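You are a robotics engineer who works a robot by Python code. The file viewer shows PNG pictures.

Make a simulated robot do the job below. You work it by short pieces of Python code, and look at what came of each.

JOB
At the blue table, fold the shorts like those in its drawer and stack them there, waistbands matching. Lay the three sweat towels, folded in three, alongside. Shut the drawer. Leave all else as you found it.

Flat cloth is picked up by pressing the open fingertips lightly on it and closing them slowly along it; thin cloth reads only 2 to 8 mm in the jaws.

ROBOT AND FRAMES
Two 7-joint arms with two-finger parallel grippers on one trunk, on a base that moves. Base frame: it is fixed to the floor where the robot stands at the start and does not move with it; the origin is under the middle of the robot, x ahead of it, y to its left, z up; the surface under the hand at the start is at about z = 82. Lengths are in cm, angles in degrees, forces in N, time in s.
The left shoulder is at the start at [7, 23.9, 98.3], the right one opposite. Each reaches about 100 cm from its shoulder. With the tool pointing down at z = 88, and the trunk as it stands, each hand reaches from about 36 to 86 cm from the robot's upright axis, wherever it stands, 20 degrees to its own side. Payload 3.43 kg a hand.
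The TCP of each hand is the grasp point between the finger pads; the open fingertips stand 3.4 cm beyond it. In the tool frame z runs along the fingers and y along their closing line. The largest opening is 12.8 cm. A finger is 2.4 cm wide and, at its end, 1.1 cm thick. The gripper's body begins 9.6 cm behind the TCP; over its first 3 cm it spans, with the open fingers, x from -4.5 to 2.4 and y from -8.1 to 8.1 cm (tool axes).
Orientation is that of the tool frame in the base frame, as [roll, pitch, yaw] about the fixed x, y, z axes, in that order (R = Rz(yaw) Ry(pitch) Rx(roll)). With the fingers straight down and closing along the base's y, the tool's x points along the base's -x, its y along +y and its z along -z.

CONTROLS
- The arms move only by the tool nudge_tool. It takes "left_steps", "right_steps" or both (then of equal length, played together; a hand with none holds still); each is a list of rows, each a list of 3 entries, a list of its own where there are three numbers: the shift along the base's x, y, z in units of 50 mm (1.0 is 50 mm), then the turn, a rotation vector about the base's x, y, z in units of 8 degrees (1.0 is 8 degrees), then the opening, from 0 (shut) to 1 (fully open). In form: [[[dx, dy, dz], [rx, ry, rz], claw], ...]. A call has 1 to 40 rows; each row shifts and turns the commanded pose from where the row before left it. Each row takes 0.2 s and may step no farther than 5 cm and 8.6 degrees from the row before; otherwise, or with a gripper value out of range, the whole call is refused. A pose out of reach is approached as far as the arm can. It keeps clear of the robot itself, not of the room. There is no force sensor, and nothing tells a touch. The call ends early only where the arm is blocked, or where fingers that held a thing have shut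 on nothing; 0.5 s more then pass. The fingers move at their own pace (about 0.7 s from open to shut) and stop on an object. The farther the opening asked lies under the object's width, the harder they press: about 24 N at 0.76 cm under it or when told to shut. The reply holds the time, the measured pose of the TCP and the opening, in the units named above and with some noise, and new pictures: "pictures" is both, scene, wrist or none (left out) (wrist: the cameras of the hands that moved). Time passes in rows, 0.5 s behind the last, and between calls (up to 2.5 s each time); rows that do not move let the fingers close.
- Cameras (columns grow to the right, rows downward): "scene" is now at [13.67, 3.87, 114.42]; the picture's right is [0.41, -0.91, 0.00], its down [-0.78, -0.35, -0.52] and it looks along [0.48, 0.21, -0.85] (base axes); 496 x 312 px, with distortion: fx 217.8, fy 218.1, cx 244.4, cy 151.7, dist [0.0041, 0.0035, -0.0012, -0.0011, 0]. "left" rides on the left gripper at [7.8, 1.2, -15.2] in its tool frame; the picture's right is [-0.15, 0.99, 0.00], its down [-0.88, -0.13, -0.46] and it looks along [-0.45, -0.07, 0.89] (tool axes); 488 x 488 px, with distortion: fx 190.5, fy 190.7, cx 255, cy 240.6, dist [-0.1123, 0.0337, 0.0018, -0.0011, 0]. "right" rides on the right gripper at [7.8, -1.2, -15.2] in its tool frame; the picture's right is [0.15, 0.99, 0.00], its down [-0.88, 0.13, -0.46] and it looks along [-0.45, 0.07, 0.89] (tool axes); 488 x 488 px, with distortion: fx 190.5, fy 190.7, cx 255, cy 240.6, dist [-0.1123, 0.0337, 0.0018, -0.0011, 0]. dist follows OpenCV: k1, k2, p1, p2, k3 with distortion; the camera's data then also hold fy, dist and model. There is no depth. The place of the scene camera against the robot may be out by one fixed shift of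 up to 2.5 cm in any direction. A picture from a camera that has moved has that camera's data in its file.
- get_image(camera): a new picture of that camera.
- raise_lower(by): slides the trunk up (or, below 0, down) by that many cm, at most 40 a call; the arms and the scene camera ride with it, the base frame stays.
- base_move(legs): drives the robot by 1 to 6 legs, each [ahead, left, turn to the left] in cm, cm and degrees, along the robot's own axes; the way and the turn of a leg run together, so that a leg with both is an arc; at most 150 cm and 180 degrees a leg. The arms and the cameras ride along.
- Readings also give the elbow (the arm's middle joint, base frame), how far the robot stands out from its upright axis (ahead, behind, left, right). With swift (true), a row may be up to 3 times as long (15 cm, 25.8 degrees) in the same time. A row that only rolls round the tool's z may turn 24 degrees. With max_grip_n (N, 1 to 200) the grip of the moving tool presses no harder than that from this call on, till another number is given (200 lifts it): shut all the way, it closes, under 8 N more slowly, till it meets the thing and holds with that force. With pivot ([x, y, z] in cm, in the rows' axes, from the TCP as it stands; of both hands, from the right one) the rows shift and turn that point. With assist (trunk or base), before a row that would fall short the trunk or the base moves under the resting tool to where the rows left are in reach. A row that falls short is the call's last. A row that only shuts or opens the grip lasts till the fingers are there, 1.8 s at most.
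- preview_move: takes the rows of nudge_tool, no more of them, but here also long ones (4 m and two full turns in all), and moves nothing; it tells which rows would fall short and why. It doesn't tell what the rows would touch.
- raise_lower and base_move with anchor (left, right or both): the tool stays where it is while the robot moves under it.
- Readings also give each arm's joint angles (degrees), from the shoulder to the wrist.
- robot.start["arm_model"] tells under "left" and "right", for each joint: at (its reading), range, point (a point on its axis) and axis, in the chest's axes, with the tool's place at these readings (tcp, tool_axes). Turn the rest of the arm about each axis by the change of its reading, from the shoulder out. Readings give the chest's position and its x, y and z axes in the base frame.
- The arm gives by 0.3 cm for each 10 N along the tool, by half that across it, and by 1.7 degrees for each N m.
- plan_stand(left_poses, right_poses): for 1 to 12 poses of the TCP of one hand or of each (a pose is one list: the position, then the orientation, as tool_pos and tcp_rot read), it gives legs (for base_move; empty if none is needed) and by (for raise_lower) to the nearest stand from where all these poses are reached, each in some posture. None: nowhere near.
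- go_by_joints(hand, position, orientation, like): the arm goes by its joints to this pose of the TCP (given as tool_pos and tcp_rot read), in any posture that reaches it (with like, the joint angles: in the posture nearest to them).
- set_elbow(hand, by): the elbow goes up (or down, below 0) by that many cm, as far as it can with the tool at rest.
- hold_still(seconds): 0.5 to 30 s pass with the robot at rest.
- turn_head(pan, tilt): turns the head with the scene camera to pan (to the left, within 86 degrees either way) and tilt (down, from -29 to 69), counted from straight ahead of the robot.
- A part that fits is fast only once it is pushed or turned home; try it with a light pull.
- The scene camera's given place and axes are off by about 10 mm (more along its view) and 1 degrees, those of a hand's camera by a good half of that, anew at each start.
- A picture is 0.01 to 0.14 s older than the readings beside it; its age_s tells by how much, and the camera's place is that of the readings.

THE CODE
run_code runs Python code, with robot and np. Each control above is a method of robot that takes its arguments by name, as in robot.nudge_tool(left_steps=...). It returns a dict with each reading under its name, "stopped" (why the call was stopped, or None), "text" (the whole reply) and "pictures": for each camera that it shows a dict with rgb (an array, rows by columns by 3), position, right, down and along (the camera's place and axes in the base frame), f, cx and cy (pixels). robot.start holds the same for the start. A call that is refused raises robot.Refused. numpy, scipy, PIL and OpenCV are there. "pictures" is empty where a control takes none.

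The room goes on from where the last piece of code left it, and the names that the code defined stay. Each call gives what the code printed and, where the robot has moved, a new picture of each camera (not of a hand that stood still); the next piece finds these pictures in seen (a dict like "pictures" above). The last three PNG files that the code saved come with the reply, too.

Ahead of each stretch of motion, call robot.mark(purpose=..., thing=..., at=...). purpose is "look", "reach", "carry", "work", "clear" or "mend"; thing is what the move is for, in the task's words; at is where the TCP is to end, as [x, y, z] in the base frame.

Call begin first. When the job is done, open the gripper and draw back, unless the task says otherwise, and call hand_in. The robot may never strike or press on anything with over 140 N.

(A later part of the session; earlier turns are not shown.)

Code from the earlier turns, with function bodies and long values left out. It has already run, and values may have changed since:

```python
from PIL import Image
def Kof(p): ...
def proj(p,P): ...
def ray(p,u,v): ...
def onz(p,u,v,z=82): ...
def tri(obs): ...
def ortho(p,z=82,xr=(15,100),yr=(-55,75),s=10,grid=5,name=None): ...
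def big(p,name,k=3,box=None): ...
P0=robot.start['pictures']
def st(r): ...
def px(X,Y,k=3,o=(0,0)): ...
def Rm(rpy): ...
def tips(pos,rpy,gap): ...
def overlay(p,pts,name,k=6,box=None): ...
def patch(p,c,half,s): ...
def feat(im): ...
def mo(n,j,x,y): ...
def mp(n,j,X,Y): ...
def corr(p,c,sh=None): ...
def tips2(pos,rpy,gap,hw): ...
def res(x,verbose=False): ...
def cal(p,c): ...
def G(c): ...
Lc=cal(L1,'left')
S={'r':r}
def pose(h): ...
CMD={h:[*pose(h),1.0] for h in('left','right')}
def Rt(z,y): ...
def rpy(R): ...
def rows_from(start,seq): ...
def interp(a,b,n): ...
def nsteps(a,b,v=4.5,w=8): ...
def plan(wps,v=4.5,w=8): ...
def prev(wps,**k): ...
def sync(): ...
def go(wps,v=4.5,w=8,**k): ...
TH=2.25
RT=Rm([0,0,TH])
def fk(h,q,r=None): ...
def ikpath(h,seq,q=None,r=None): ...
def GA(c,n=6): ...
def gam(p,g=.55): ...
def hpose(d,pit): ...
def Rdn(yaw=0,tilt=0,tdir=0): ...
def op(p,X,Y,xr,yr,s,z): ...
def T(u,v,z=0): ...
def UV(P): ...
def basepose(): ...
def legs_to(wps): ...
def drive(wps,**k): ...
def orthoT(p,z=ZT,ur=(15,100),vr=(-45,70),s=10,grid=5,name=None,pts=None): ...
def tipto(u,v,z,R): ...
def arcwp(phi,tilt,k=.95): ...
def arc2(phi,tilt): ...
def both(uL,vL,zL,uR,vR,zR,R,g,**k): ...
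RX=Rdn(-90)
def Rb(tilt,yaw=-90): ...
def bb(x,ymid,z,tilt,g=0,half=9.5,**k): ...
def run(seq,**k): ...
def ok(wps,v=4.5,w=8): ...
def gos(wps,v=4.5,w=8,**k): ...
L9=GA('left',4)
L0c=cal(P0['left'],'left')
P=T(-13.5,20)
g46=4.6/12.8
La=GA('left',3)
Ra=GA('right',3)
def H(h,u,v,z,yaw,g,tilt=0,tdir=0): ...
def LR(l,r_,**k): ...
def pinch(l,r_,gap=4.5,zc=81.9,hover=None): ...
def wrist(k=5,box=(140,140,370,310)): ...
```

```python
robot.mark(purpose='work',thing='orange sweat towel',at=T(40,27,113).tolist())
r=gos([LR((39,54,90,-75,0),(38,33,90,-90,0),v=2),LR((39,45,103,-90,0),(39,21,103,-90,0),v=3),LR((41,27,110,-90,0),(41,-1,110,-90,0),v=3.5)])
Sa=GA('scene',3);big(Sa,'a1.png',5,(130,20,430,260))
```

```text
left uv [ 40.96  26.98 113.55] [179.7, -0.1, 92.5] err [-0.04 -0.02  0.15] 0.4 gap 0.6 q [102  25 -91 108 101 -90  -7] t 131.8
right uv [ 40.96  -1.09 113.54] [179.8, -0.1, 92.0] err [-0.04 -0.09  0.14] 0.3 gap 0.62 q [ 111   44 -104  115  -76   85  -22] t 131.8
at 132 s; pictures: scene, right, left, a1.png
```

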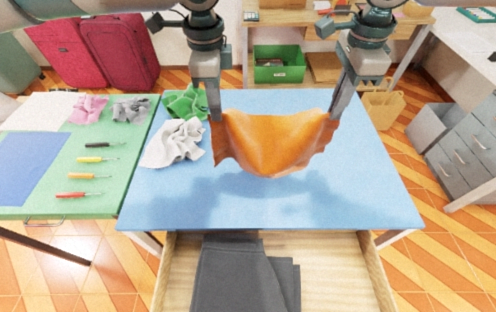

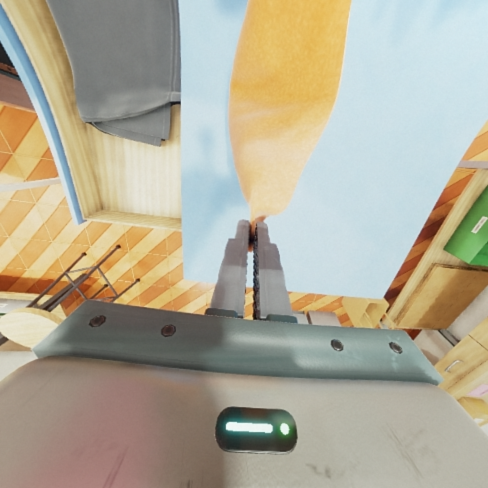

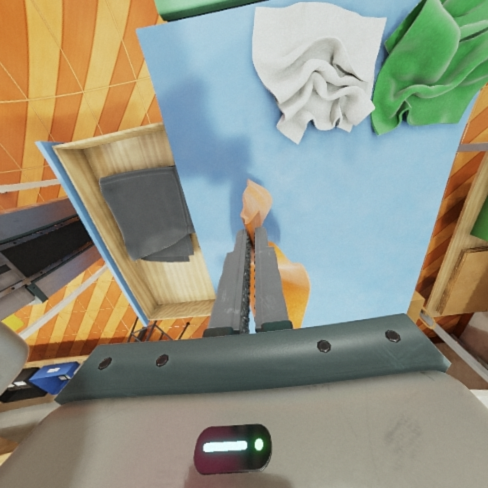

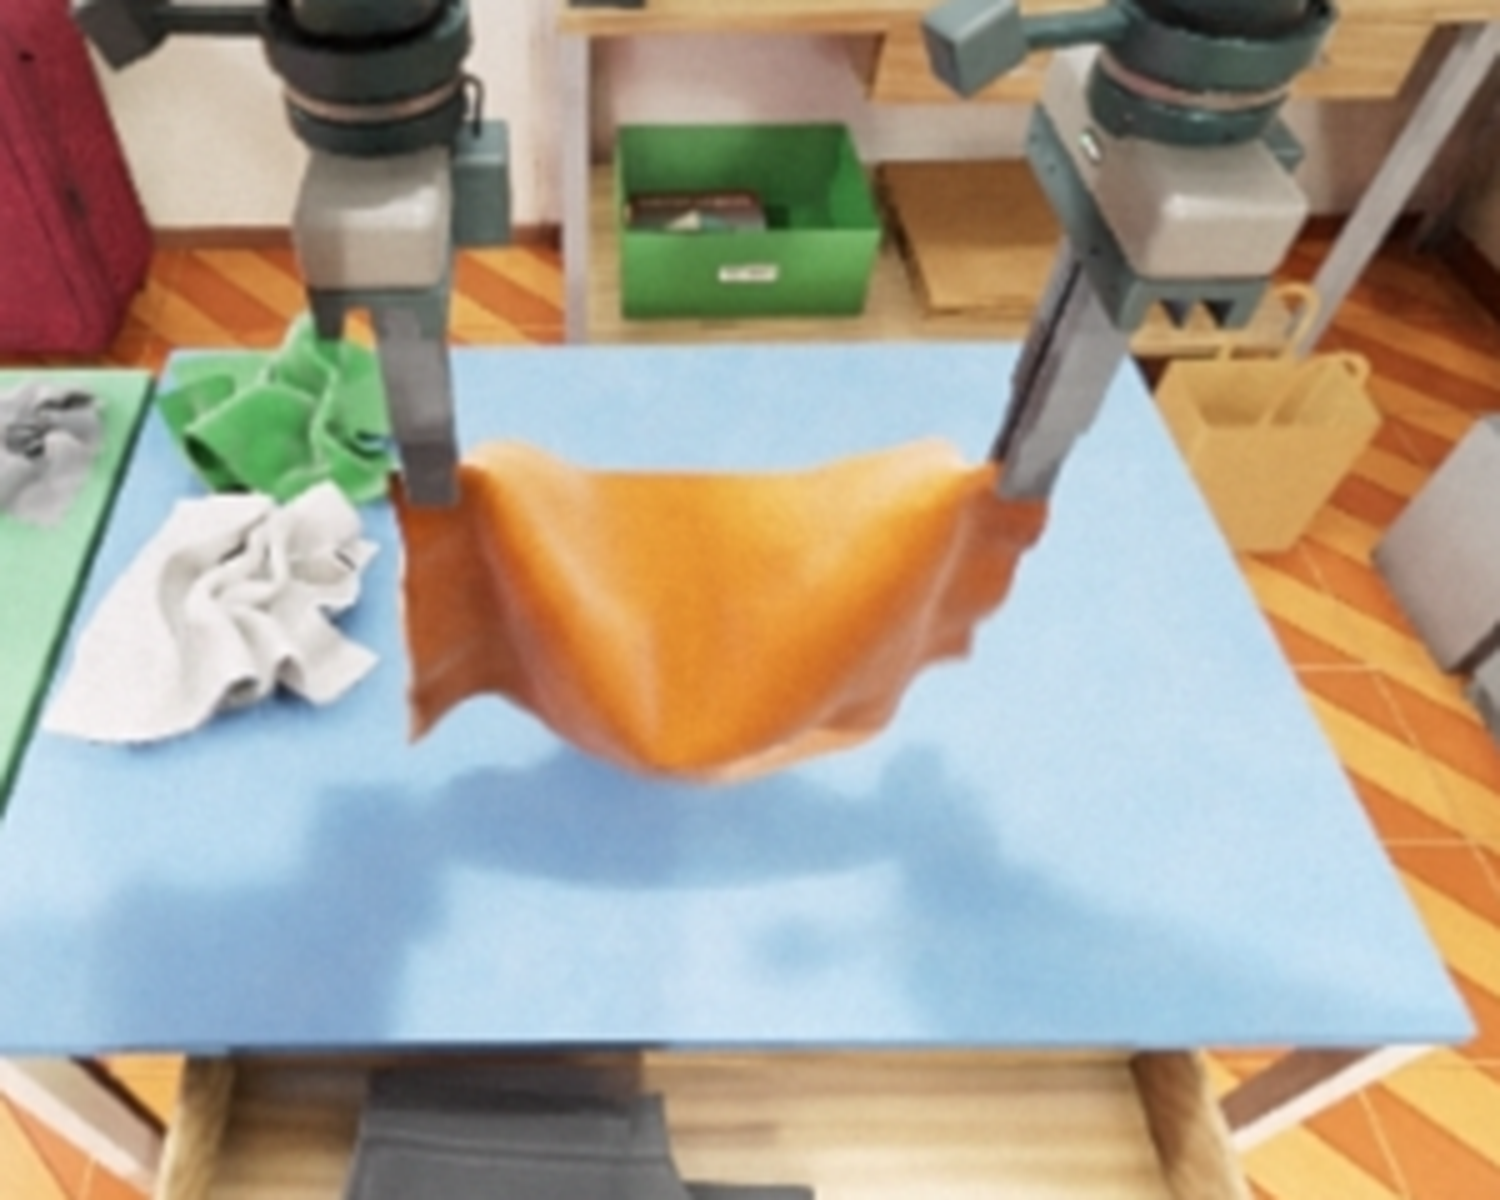

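```python
Rb_=G('right');pts=[]
for X,Y in[(505,440),(600,470),(700,473),(800,470),(930,438)]:
    d=ray(Sa,*px(X,Y,5,(130,20)))
    for z in(100,102,104,106,108,110): pts.append(Sa['position']+d*(z-Sa['position'][2])/d[2])
overlay(Rb_,pts,'a1.png',4,(180,0,420,260));print([(i,UV(p_).tolist()) for i,p_ in enumerate(pts)])
```

```text
[(0, [55.81, 24.55, 100.0]), (1, [53.48, 24.35, 102.0]), (2, [51.16, 24.16, 104.0]), (3, [48.84, 23.96, 106.0]), (4, [46.52, 23.76, 108.0]), (5, [44.2, 23.57, 110.0]), (6, [52.93, 18.55, 100.0]), (7, [50.73, 18.61, 102.0]), (8, [48.54, 18.68, 104.0]), (9, [46.34, 18.74, 106.0]), (10, [44.14, 18.8, 108.0]), (11, [41.94, 18.87, 110.0]), (12, [52.57, 12.37, 100.0]), (13, [50.39, 12.7, 102.0]), (14, [48.21, 13.03, 104.0]), (15, [46.02, 13.36, 106.0]), (16, [43.84, 13.69, 108.0]), (17, [41.66, 14.02, 110.0]), (18, [52.75, 6.15, 100.0]), (19, [50.56, 6.75, 102.0]), (20, [48.37, 7.35, 104.0]), (21, [46.18, 7.95, 106.0]), (22, [43.99, 8.55, 108.0]), (23, [41.8, 9.15, 110.0]), (24, [55.58, -2.48, 100.0]), (25, [53.27, -1.51, 102.0]), (26, [50.96, -0.53, 104.0]), (27, [48.65, 0.44, 106.0]), (28, [46.33, 1.41, 108.0]), (29, [44.02, 2.38, 110.0])]
at 134 s; pictures: a1.png
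```

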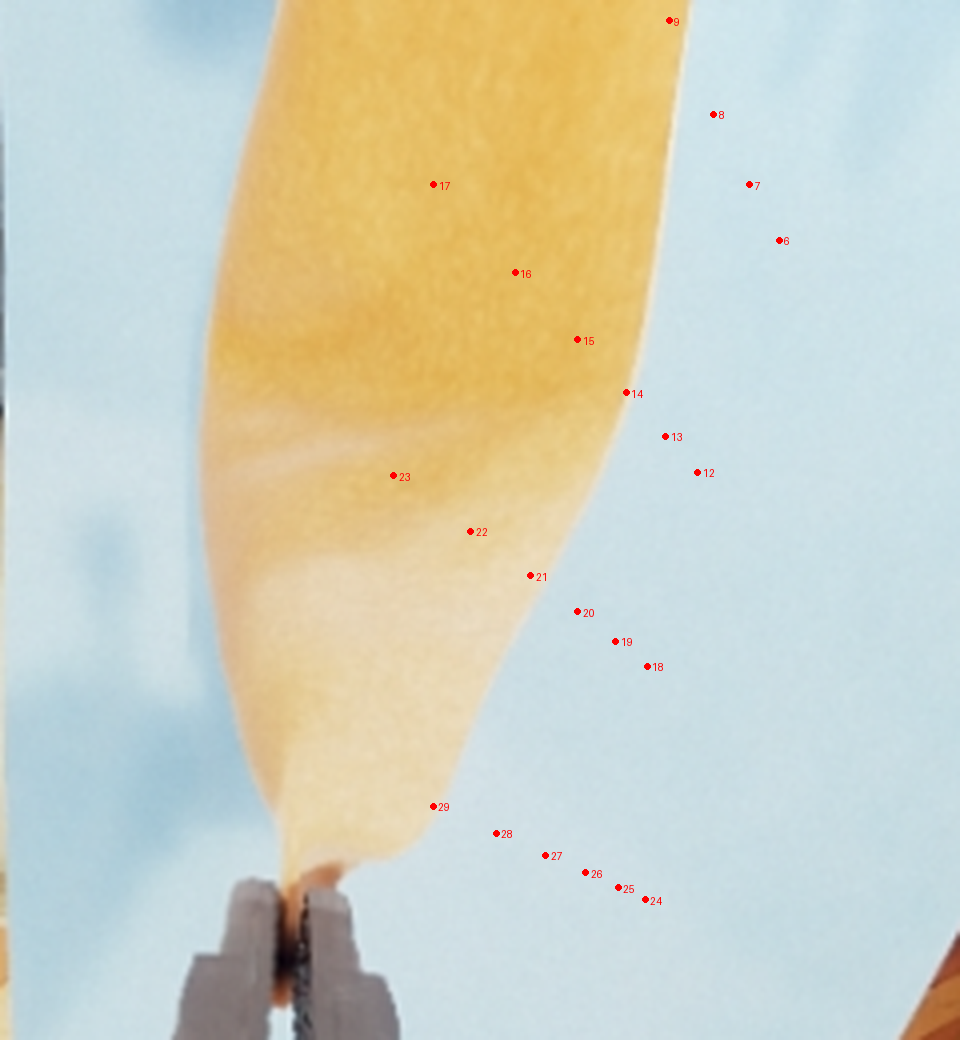

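```python
r=gos([LR((34,27.7,107,-90,0),(34,-5.8,107,-90,0),v=1.6)])
Sa=GA('scene',3);big(Sa,'a1.png',5,(130,20,430,260))
```

```text
left uv [ 34.    27.62 110.52] [-179.9, -0.1, 92.5] err [ 0.   -0.08  0.12] 0.3 gap 0.6 q [100  27 -92 121  99 -87   4] t 136.3
right uv [ 33.97  -5.95 110.54] [-179.8, -0.2, 92.4] err [-0.02 -0.15  0.14] 0.3 gap 0.62 q [ 111   55 -106  128  -80   84  -19] t 136.3
at 137 s; pictures: scene, right, left, a1.png
```

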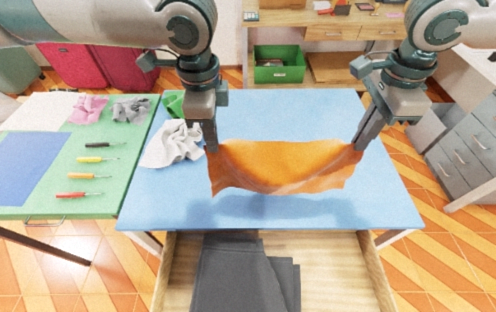

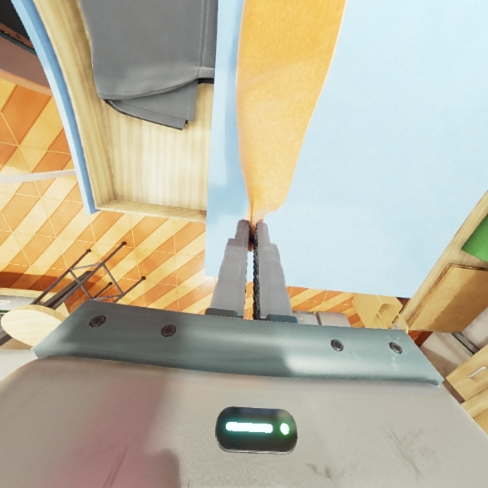

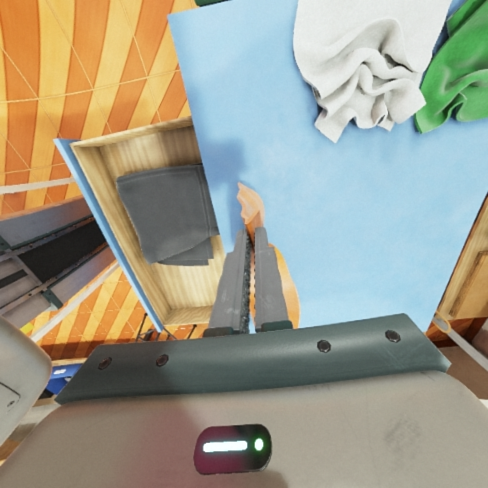

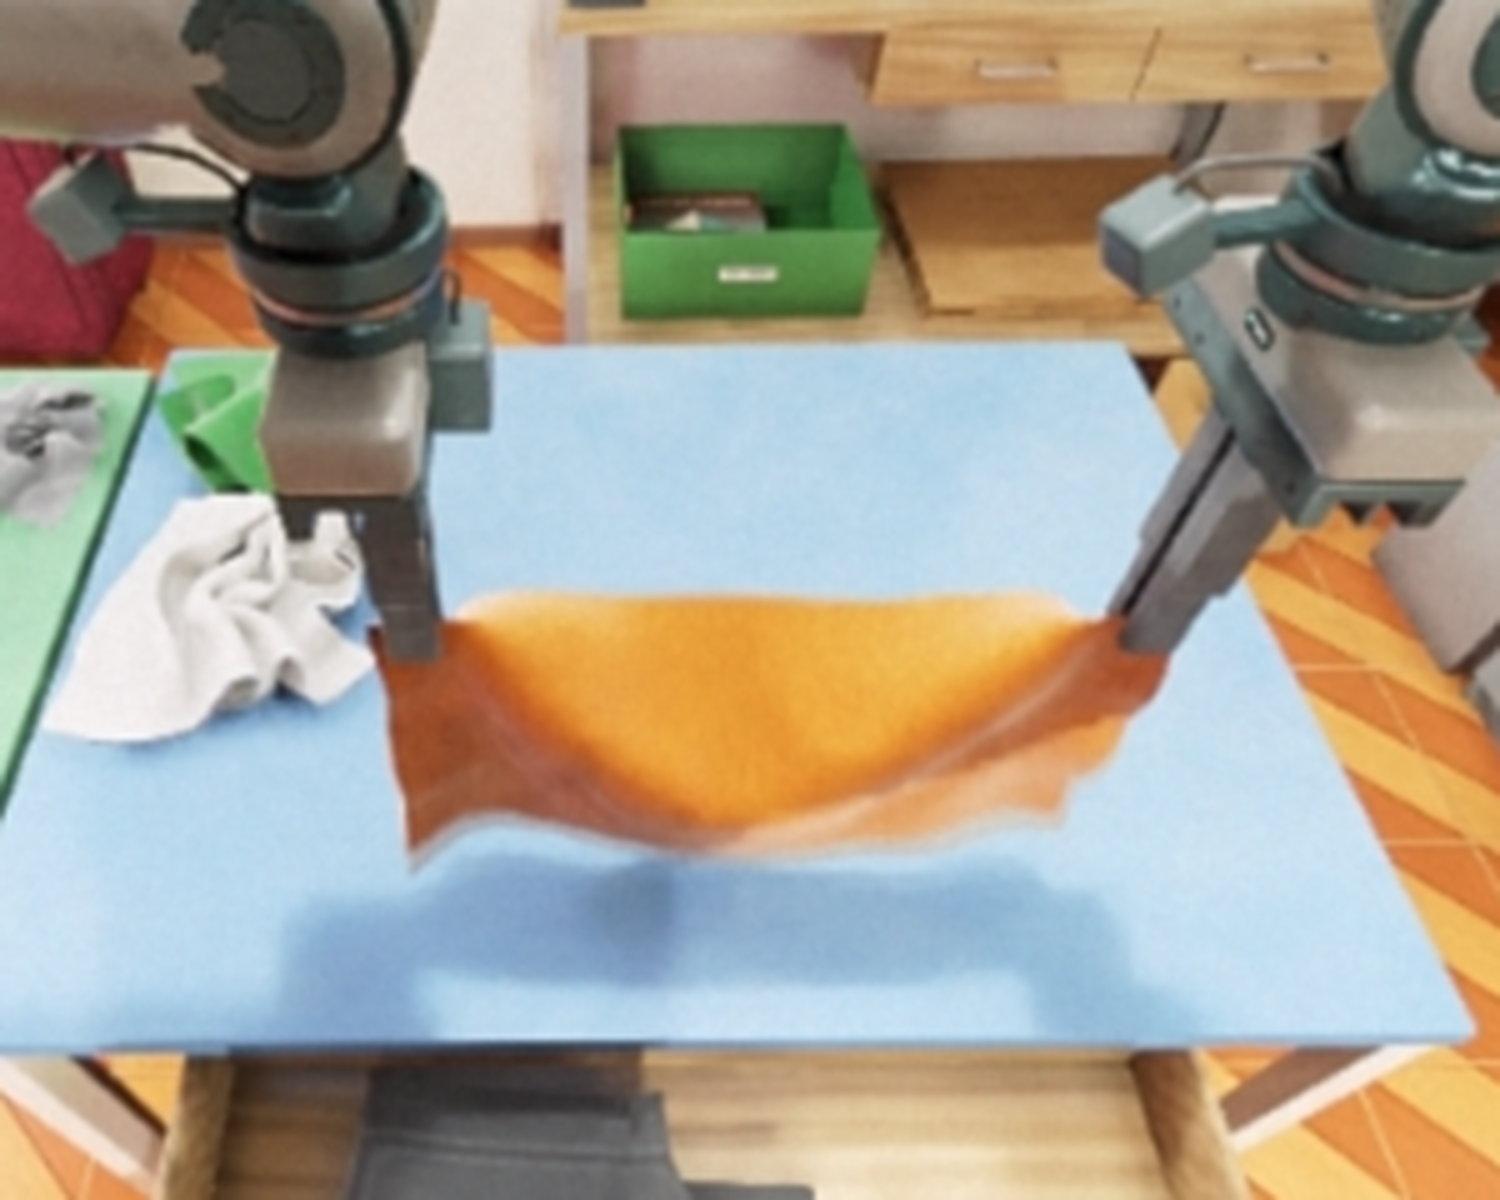

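```python
def onu(p,u_,v_,u):
    d=RT.T@ray(p,u_,v_);o=RT.T@p['position'];return np.round(o+d*(u-o[0])/d[0],1)
print(onu(Sa,*px(412,868,5,(130,20)),33.5),onu(Sa,*px(1060,825,5,(130,20)),34),onu(Sa,*px(750,865,5,(130,20)),34))
Rb_=G('right');pts=[]
for X,Y in[(500,592),(650,597),(780,601),(900,600),(1030,593)]:
    d=ray(Sa,*px(X,Y,5,(130,20)))
    for z in(101,102,103,104,105,106,107): pts.append(Sa['position']+d*(z-Sa['position'][2])/d[2])
overlay(Rb_,pts,'a1.png',4,(180,0,420,260));print([(i,UV(p_).tolist()) for i,p_ in enumerate(pts)])
```

```text
[33.5 30.5 84.9] [34.  -8.7 88.6] [34.   9.3 83.9]
[(0, [42.03, 24.29, 101.0]), (1, [41.14, 24.19, 102.0]), (2, [40.26, 24.1, 103.0]), (3, [39.38, 24.0, 104.0]), (4, [38.49, 23.91, 105.0]), (5, [37.61, 23.81, 106.0]), (6, [36.72, 23.72, 107.0]), (7, [41.56, 16.01, 101.0]), (8, [40.68, 16.1, 102.0]), (9, [39.81, 16.19, 103.0]), (10, [38.94, 16.28, 104.0]), (11, [38.06, 16.36, 105.0]), (12, [37.19, 16.45, 106.0]), (13, [36.32, 16.54, 107.0]), (14, [41.17, 8.9, 101.0]), (15, [40.31, 9.15, 102.0]), (16, [39.44, 9.39, 103.0]), (17, [38.58, 9.64, 104.0]), (18, [37.71, 9.88, 105.0]), (19, [36.85, 10.13, 106.0]), (20, [35.98, 10.37, 107.0]), (21, [41.15, 2.33, 101.0]), (22, [40.29, 2.72, 102.0]), (23, [39.43, 3.11, 103.0]), (24, [38.56, 3.5, 104.0]), (25, [37.7, 3.89, 105.0]), (26, [36.83, 4.28, 106.0]), (27, [35.97, 4.67, 107.0]), (28, [41.56, -4.89, 101.0]), (29, [40.69, -4.34, 102.0]), (30, [39.81, -3.79, 103.0]), (31, [38.94, -3.24, 104.0]), (32, [38.07, -2.69, 105.0]), (33, [37.19, -2.14, 106.0]), (34, [36.32, -1.59, 107.0])]
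at 139 s; pictures: a1.png
```

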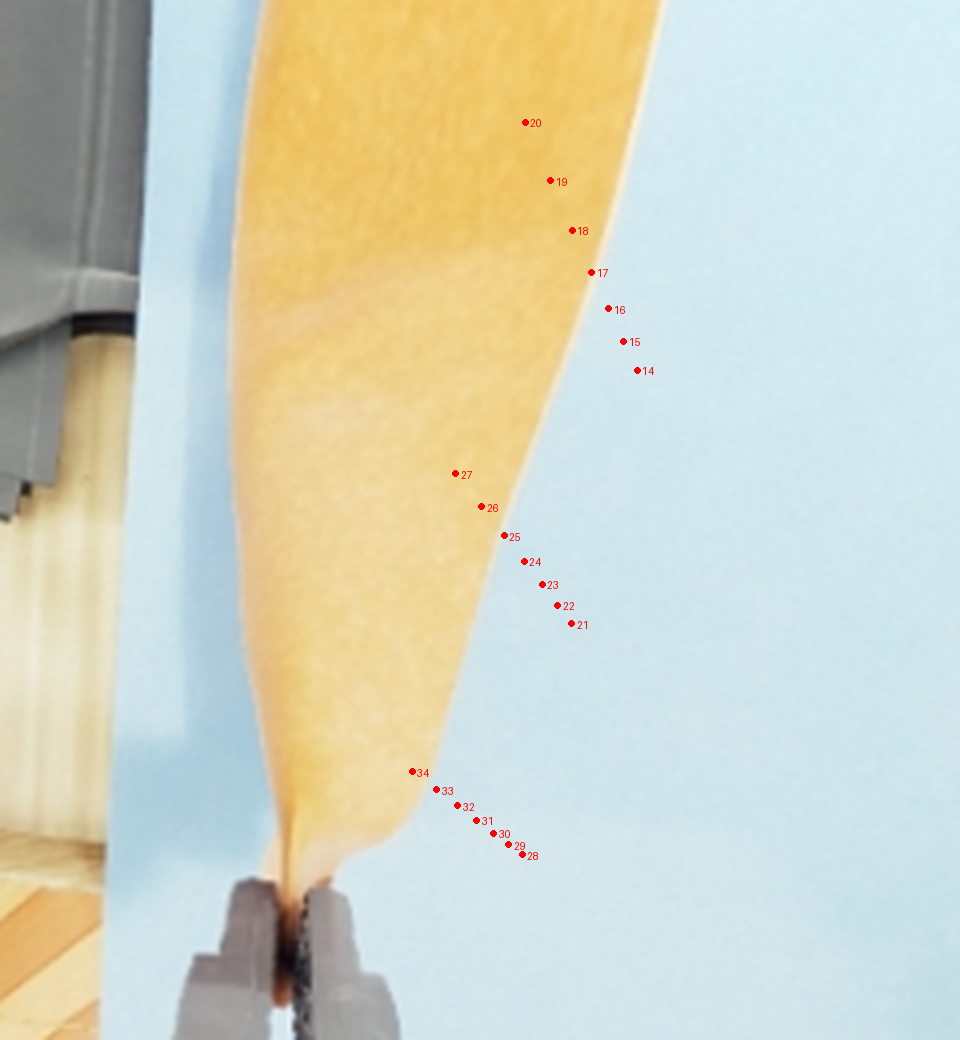

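```python
vl,vr=27.6,-7.6
r=gos([LR((28,vl,106.5,-90,0),(28,vr,106.5,-90,0),v=2),LR((30,vl,103,-90,0),(30,vr,103,-90,0),v=2),LR((42,vl,91,-90,0),(42,vr,91,-90,0),v=2.5),LR((50,vl,84.5,-90,0),(50,vr,84.5,-90,0),v=2.2),LR((53,vl,82.6,-90,0),(53,vr,82.6,-90,0),v=1.5)])
robot.mark(purpose='clear',thing='orange sweat towel',at=T(55,vl,93).tolist())
r=gos([LR((55.2,vl,82.55,-90,.4),(55.2,vr,82.55,-90,.4),n=5),LR((55.2,vl,91,-90,.4),(55.2,vr,91,-90,.4),v=3)])
Sa=GA('scene',3);orthoT(Sa,82.2,(20,70),(-20,40),18,name='o1.png')
```

```text
left uv [52.93 27.63 86.3 ] [-179.7, -0.1, 92.4] err [-0.08  0.03  0.3 ] 0.4 gap 0.62 q [  80   17 -102   77   84  -73  -28] t 144.3
right uv [52.85 -7.59 86.24] [-179.9, 0.0, 92.5] err [-0.15  0.    0.24] 0.3 gap 0.65 q [  86   38 -112   84  -91   65  -43] t 144.3
left uv [55.22 27.61 94.55] [-179.8, -0.2, 92.5] err [0.02 0.01 0.15] 0.4 gap 5.15 q [  86   17 -100   77   89  -79  -30] t 146.6
right uv [55.13 -7.61 94.56] [179.8, -0.1, 92.4] err [-0.07 -0.01  0.16] 0.3 gap 5.15 q [  92   39 -110   84  -86   72  -46] t 146.6
at 147 s; pictures: scene, right, left, o1.png
```

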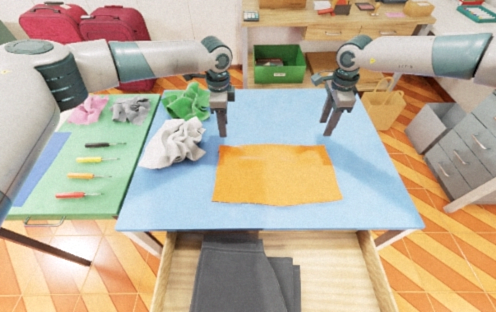

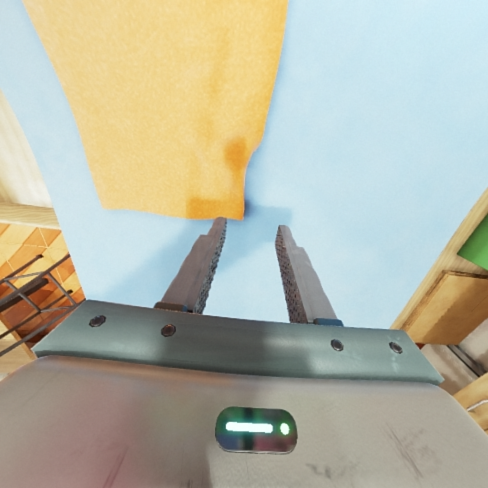

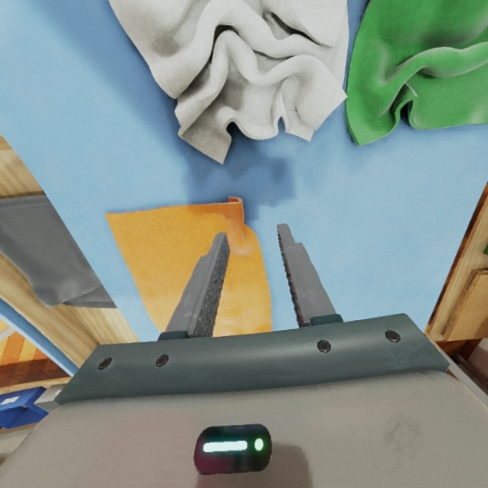

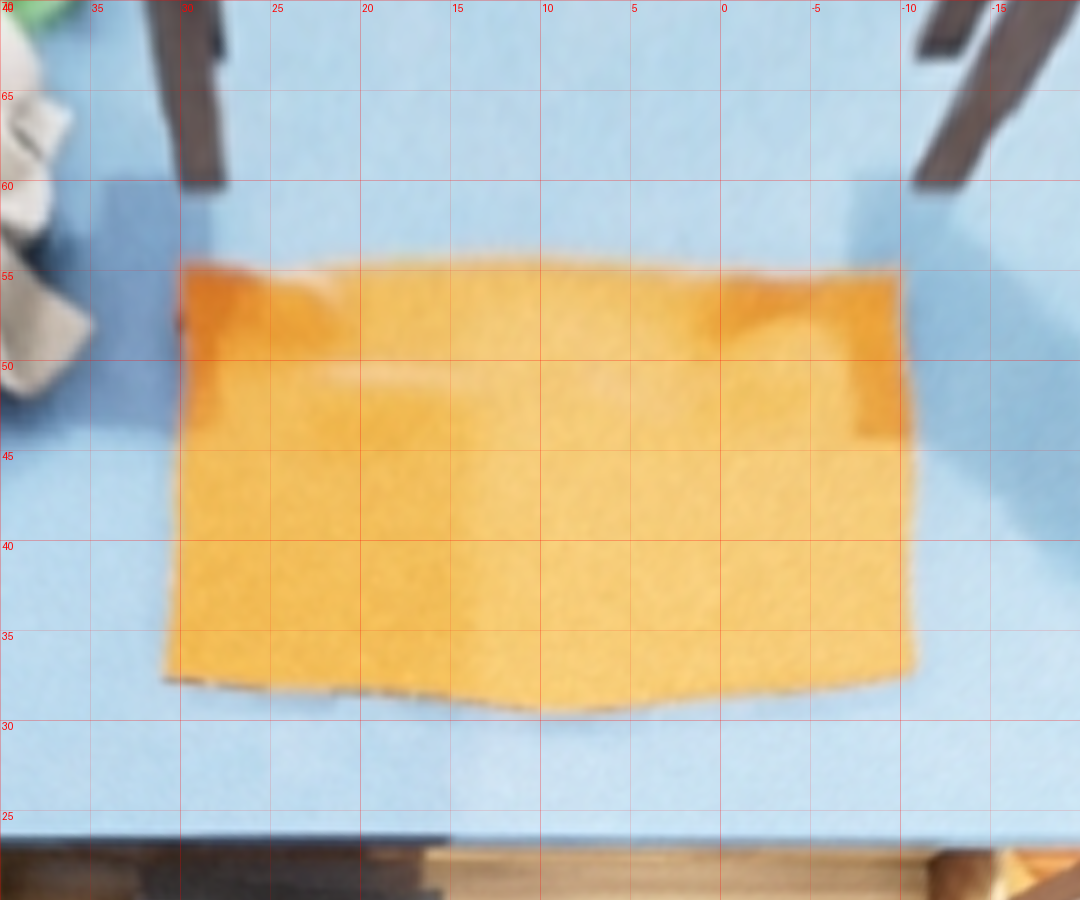

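```python
La=GA('left',4);Ra=GA('right',4)
big(La,'a1.png',8,(150,170,310,290));big(Ra,'a2.png',8,(160,110,320,240))
```

```text
at 147 s; pictures: a1.png, a2.png
```

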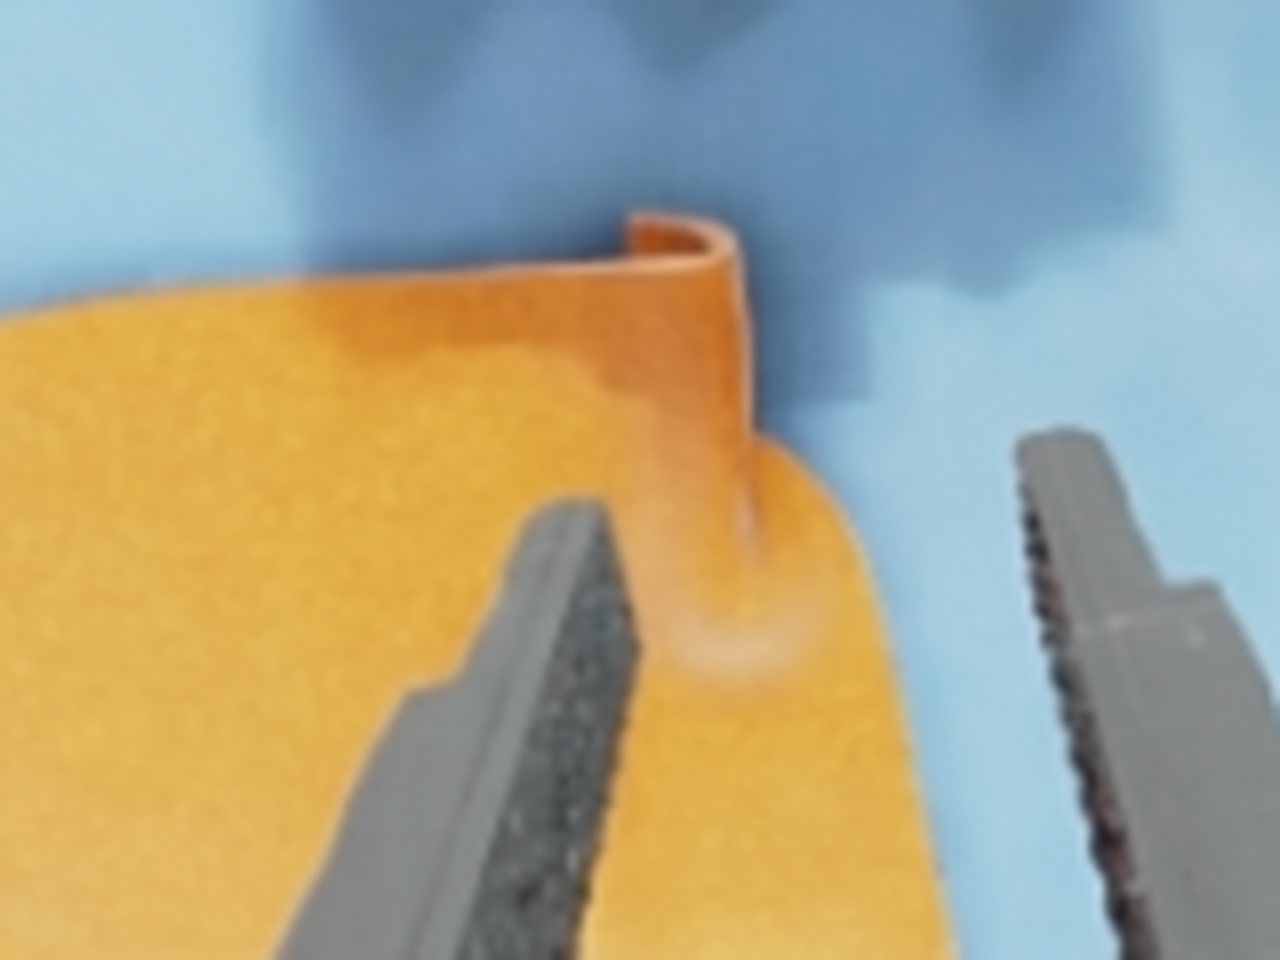

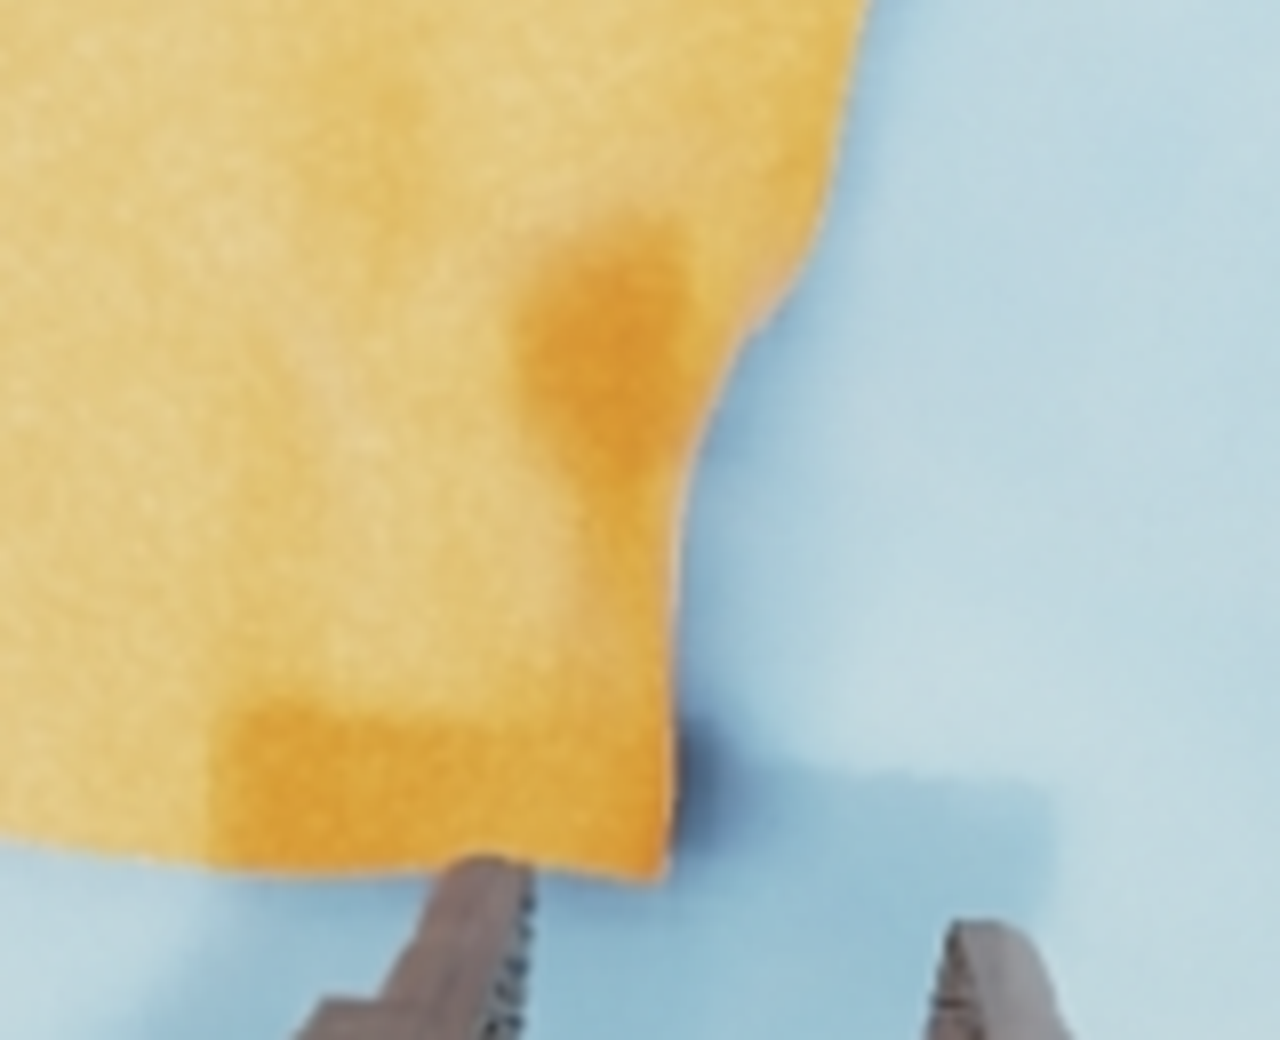

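```python
def trial(W,du=0,dv=0,dz=0,show=True):
    """preview waypoints as if the robot stood (du,dv,dz) away; long rows"""
    hands=[h for h in('left','right') if any(h in x for x in W)]
    seq={h:[] for h in hands};cur={h:tuple(CMD[h]) for h in hands}
    for x in W:
        tg={h:tuple(cur[h][i] if x.get(h,(None,)*3)[i] is None else (x[h][i]-T(du,dv,dz) if i==0 else x[h][i]) for i in range(3)) for h in hands}
        n=max(nsteps(cur[h],tg[h],60,80) for h in hands)
        for h in hands: seq[h]+=interp(cur[h],tg[h],n);cur[h]=tg[h]
    t=robot.preview_move(**{h+'_steps':rows_from(CMD[h],q) for h,q in seq.items()})['text']
    return t.replace('; with assist the robot looks for a place from which the rows are in reach','')
def inl(far,uf,un,v,z,g,yf=-179.9,yn=0,tn=0,vf=None,**k):
    near='left' if far=='right' else 'right'
    return {**H(far,uf,v if vf is None else vf,z,yf,g),**H(near,un,v,z,yn,g,tn,0),**k}
for far in('right','left'):
  for dv in(-8,-12):
    for tn in(0,10):
        W=[inl(far,51.5,34.5,v,z,0,tn=tn) for v,z in[(28,88),(28,82),(17,91),(4,84),(-9,82),(4,91),(19,84)]]
        print(far,dv,tn,trial(W,0,dv))
```

```text
right -8 0 every row is in reach
right -8 10 every row is in reach
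right -12 0 every row is in reach
right -12 10 every row is in reach
left -8 0 left hand would fall short: row 6 (row 6: joint 2 at its end (1 is at the shoulder); short by 0.4 cm and 0.0 degrees; another posture of the arm reaches the last pose)
left -8 10 left hand would fall short: row 6 (row 6: joint 2 at its end (1 is at the shoulder); short by 0.4 cm and 0.0 degrees; another posture of the arm reaches the last pose)
left -12 0 every row is in reach
left -12 10 every row is in reach
at 147 s; pictures: scene
```

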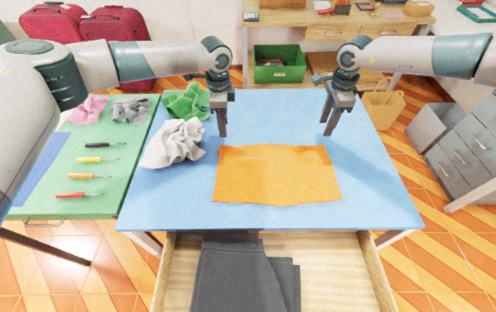

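```python
def caps(h,q,r):
    p,R,pts,_=fk(h,q,r)
    return [(pts[1],pts[3],6.5),(pts[3],pts[4],5.8),(pts[4],pts[5],4.6),(pts[5],p-R[:,2]*16,5.2),(p-R[:,2]*13-R[:,1]*4-R[:,0],p-R[:,2]*13+R[:,1]*4-R[:,0],4),(p-R[:,2]*17+R[:,0]*8,p-R[:,2]*20+R[:,0]*5,2.5)]
def segd(a,b,c,d):
    t=np.linspace(0,1,9)[:,None];return np.linalg.norm((a+(b-a)*t)[:,None]-(c+(d-c)*t)[None],axis=2).min()
def clear(W,du=0,dv=0,dz=0,v=4.5):
    r=dict(S['r']);r['chest position']=np.array(r['chest position'])+T(du,dv,dz)
    sq=plan(W,v);Q={h:(ikpath(h,sq[h],r=r) if h in sq else None) for h in('left','right')};n=len(next(iter(sq.values())));out=[]
    for i in range(n):
        C=[caps(h,Q[h][i][0] if Q[h] else r[h+'_joint angles'],r) for h in('left','right')]
        out.append(min(segd(a,b,c,d)-r1-r2 for a,b,r1 in C[0] for c,d,r2 in C[1]))
    return np.round(out).astype(int).tolist(),round(max(e for h in sq for _,e,_ in Q[h]),1)
for far in('right','left'):
  for dv in(0,-10):
        W=[inl(far,51.5,34.5,v,z,0) for v,z in[(26,91),(26,82),(17,91),(4,84),(-7,82),(4,91),(19,84),(10,82),(10,88)]]+[inl(far,16,-1,-7,88,0),inl(far,16,-1,-7,70,0)]
        print(far,dv,clear(W,0,dv));print(trial(W,0,dv))
```

```text
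right 0 ([17, 14, 13, 11, 9, 6, 4, 3, 3, 3, 5, 6, 6, 6, 6, 6, 6, 6, 6, 5, 5, 5, 4, 4, 4, 4, 5, 5, 5, 6, 6, 6, 6, 6, 6, 6, 6, 6, 6, 6, 5, 4, 3, 2, 3, 7, 6, 4, 6, 6], np.float64(9.6))
left hand would fall short: row 11, 12 (row 11: the arm would meet the robot's body; short by 11.8 cm and 0.0 degrees; no clear posture reaches the last pose from here; it does with the base -7.1 cm ahead and -7.1 to the left; it does with the tool turned by [-30.0, -1.0, 0.0] degrees about the base axes)
right hand would fall short: row 11, 12 (row 11: joint 4 at its end (1 is at the shoulder); short by 6.8 cm and 0.0 degrees; another posture of the arm reaches the last pose)
right -10 ([17, 14, 13, 11, 9, 6, 4, 3, 3, 3, 5, 6, 6, 6, 6, 6, 6, 6, 6, 6, 6, 6, 5, 5, 5, 6, 6, 6, 6, 6, 6, 6, 6, 6, 6, 6, 6, 7, 6, 5, 4, 3, 2, 1, 0, 2, 1, 1, 2, 3], np.float64(5.9))
left hand would fall short: row 11, 12 (row 11: the arm would meet the robot's body; short by 13.8 cm and 0.0 degrees; the last pose is in reach with the trunk moved by 5.0 cm)
right hand would fall short: row 11, 12 (row 11: joint 4 at its end (1 is at the shoulder); short by 5.1 cm and 0.0 degrees; another posture of the arm reaches the last pose)
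left 0 ([17, 14, 13, 11, 9, 6, 4, 3, 3, 3, 5, 6, 6, 6, 6, 6, 6, 6, 6, 6, 5, 5, 10, 20, 17, 15, 13, 10, 7, 2, 35, 35, 35, 35, 32, 35, 35, 32, 35, 35, 32, 3, 3, 2, 5, 10, 7, 7, 7, 7], np.float64(146.3))
left hand would fall short: row 6, 7, 11, 12 (row 6: joint 2 at its end (1 is at the shoulder); short by 6.2 cm and 0.0 degrees; no clear posture reaches the last pose from here; it does with the base -7.1 cm ahead and -7.1 to the left; it does with the tool turned by [-15.0, -1.0, 0.0] degrees about the base axes)
right hand would fall short: row 11, 12 (row 11: joint 4 at its end (1 is at the shoulder); short by 24.6 cm and 0.0 degrees; another posture of the arm reaches the last pose)
left -10 ([17, 14, 13, 11, 9, 6, 4, 3, 3, 3, 5, 5, 5, 5, 5, 6, 6, 6, 6, 6, 6, 6, 6, 5, 6, 6, 6, 6, 6, 6, 6, 5, 6, 6, 6, 6, 6, 7, 6, 6, 5, 2, -1, -4, -6, -7, -6, -2, 1, 2], np.float64(20.7))
left hand would fall short: row 11, 12 (row 11: the arm would meet the other arm; short by 15.2 cm and 0.0 degrees; another posture of the arm reaches the last pose)
right hand would fall short: row 11, 12 (row 11: joint 4 at its end (1 is at the shoulder); short by 20.6 cm and 0.0 degrees; another posture of the arm reaches the last pose)
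at 147 s; pictures: scene
```

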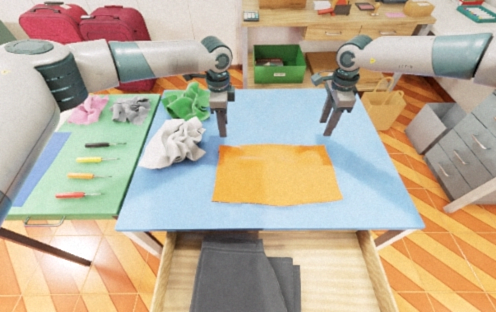

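```python
robot.mark(purpose='reach',thing='orange sweat towel',at=T(35,26,85.3).tolist())
gp=4.2
def edgepinch(un,vn,uf,vf,sgn,zc=81.95,hover=87.5,gap=4.2,inset=.8):
    """edge at vn/vf; sgn=-1: cloth lies toward -v"""
    o=sgn*(inset+gap/2)
    return pinch((un,vn+o,0,(0,sgn)),(uf,vf+o,-179.9,(0,sgn)),gap,zc,hover)
W=edgepinch(35,30.8,50.3,30.1,-1)
print(clear(W)[0][:16])
r=gos(W);wrist()
```

```text
[17, 15, 13, 11, 9, 6, 3, 2, 2, 2, 3, 5, 5, 5, 5, 5]
left uv [35.02 26.45 85.77] [-180.0, 0.0, -177.5] err [0.01 0.25 0.42] 0.3 gap 0.65 q [  75   24 -103  112   70  -78   92] t 151.7
right uv [50.19 25.73 85.83] [-179.9, -0.1, 2.6] err [-0.12  0.22  0.48] 0.3 gap 0.68 q [  84    3 -111   72  -90   67   70] t 151.7
at 152 s; pictures: scene, right, left, w.png
```

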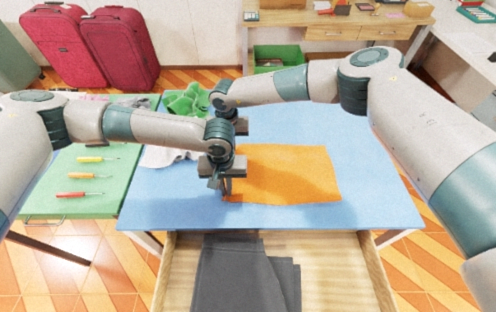

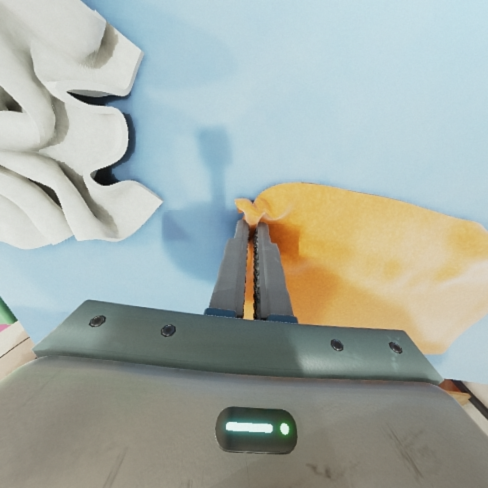

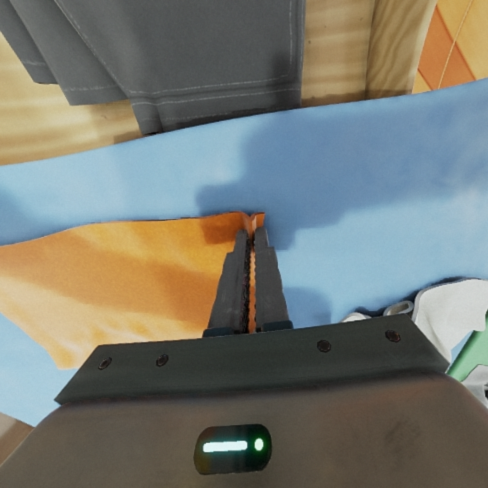

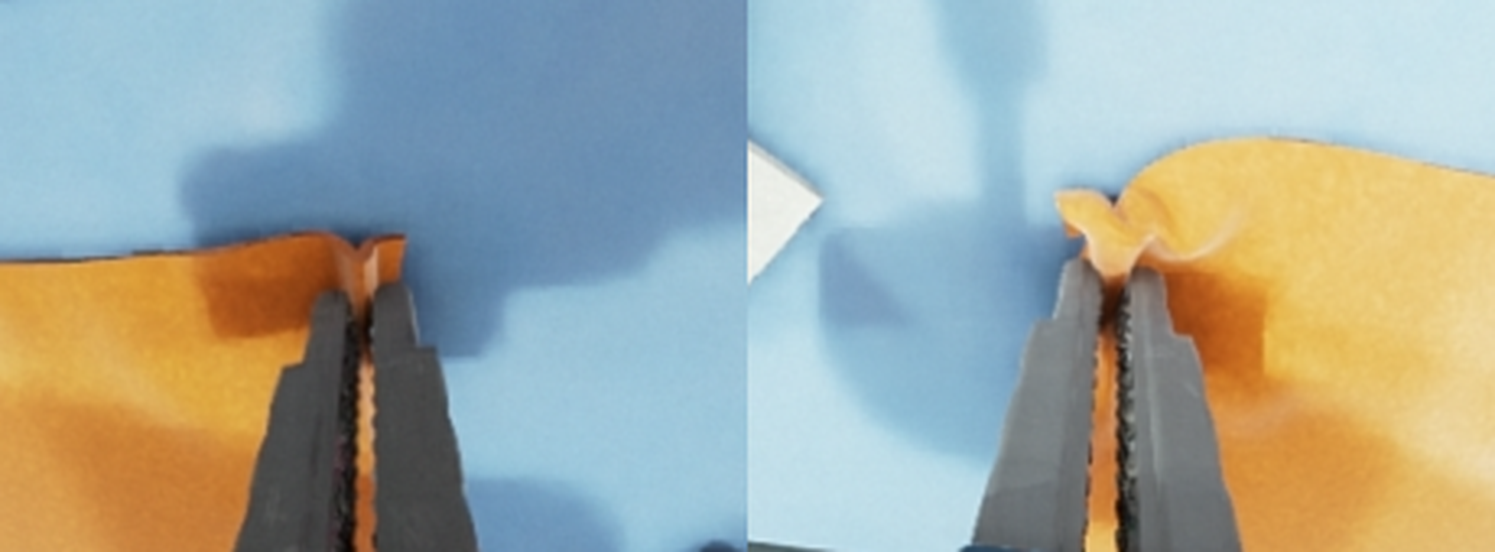

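```python
def foldarc(vl_end,vr_end,h,zend=83.2,n=9):
    pl,pr=UV(CMD['left'][0]),UV(CMD['right'][0]);W=[]
    for i in range(1,n+1):
        f=np.pi*i/n;s_=(1-np.cos(f))/2;z=82.3+(zend-82.3)*s_+h*np.sin(f)
        W.append({'left':(T(pl[0],pl[1]+(vl_end-pl[1])*s_,z+3.4),None,0),'right':(T(pr[0],pr[1]+(vr_end-pr[1])*s_,z+3.4),None,0)})
    return W
robot.mark(purpose='work',thing='orange sweat towel',at=T(35,9.2,86.6).tolist())
r=gos(foldarc(9.0,9.6,6.8,n=11));wrist(4,(110,120,400,320))
```

```text
left uv [35.    9.   86.91] [-180.0, -0.1, -177.6] err [0.   0.   0.31] 0.2 gap 0.6 q [  76    1 -101   95   74  -80   96] t 155.1
right uv [50.28  9.54 86.82] [180.0, 0.0, 2.6] err [-0.01 -0.06  0.22] 0.2 gap 0.65 q [  87   22 -114   87  -92   65   66] t 155.1
at 155 s; pictures: scene, right, left, w.png
```

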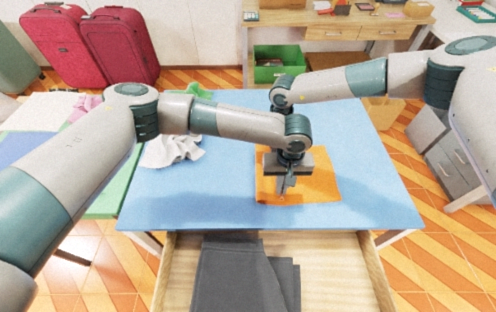

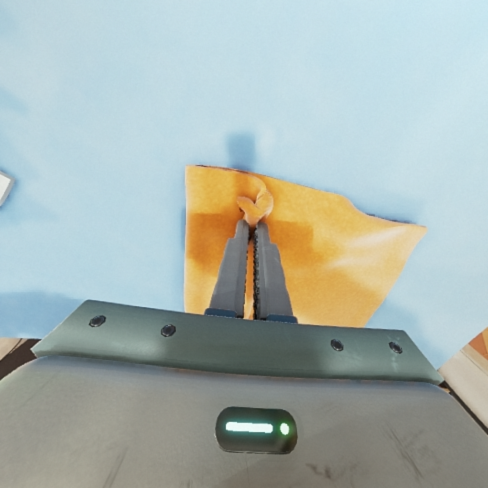

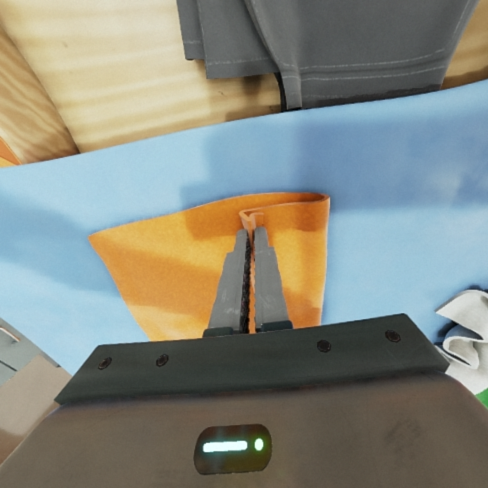

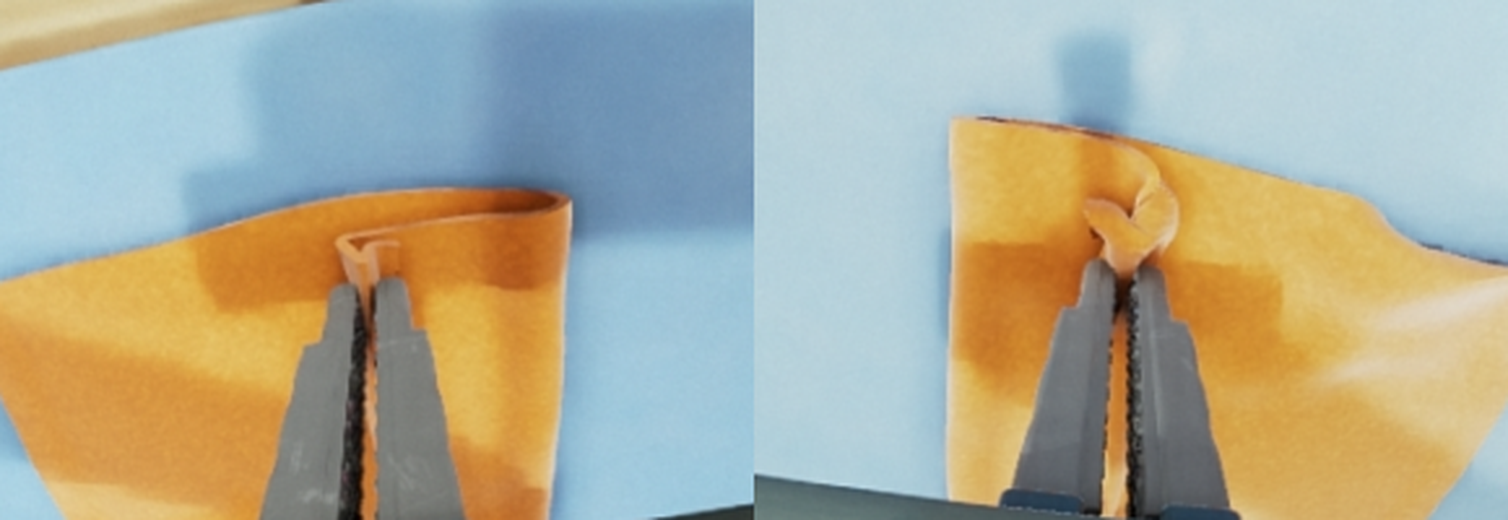

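```python
def rel(d,g,**k): return {'left':(CMD['left'][0]+T(*d),None,g),'right':(CMD['right'][0]+T(*d),None,g),**k}
robot.mark(purpose='clear',thing='orange sweat towel',at=T(35,-7.5,91).tolist())
W=[rel((0,-.7,.55),.17,n=3),rel((0,-3.5,.45),.17,n=3),rel((0,-7.5,.2),.17,n=3),rel((0,-11,3),.25),inl('right',50,35.5,-7.7,88.5,4.2/12.8)]
r=gos(W)
La=GA('left',3);Ra=GA('right',3)
orthoT(La,82.4,(27,62),(-16,24),25,name='o1.png');orthoT(Ra,82.4,(27,62),(-16,24),25,name='o2.png')
```

```text
left uv [35.46 -7.7  92.09] [179.8, 0.0, -177.6] err [-0.04  0.    0.19] 0.2 gap 4.21 q [ 78 -22 -96  67  79 -85  89] t 158.5
right uv [50.01 -7.81 92.  ] [-179.8, 0.2, 2.6] err [ 0.02 -0.11  0.1 ] 0.4 gap 4.16 q [  93   42 -115   94  -89   67   51] t 158.5
at 159 s; pictures: scene, right, left, o1.png, o2.png
```

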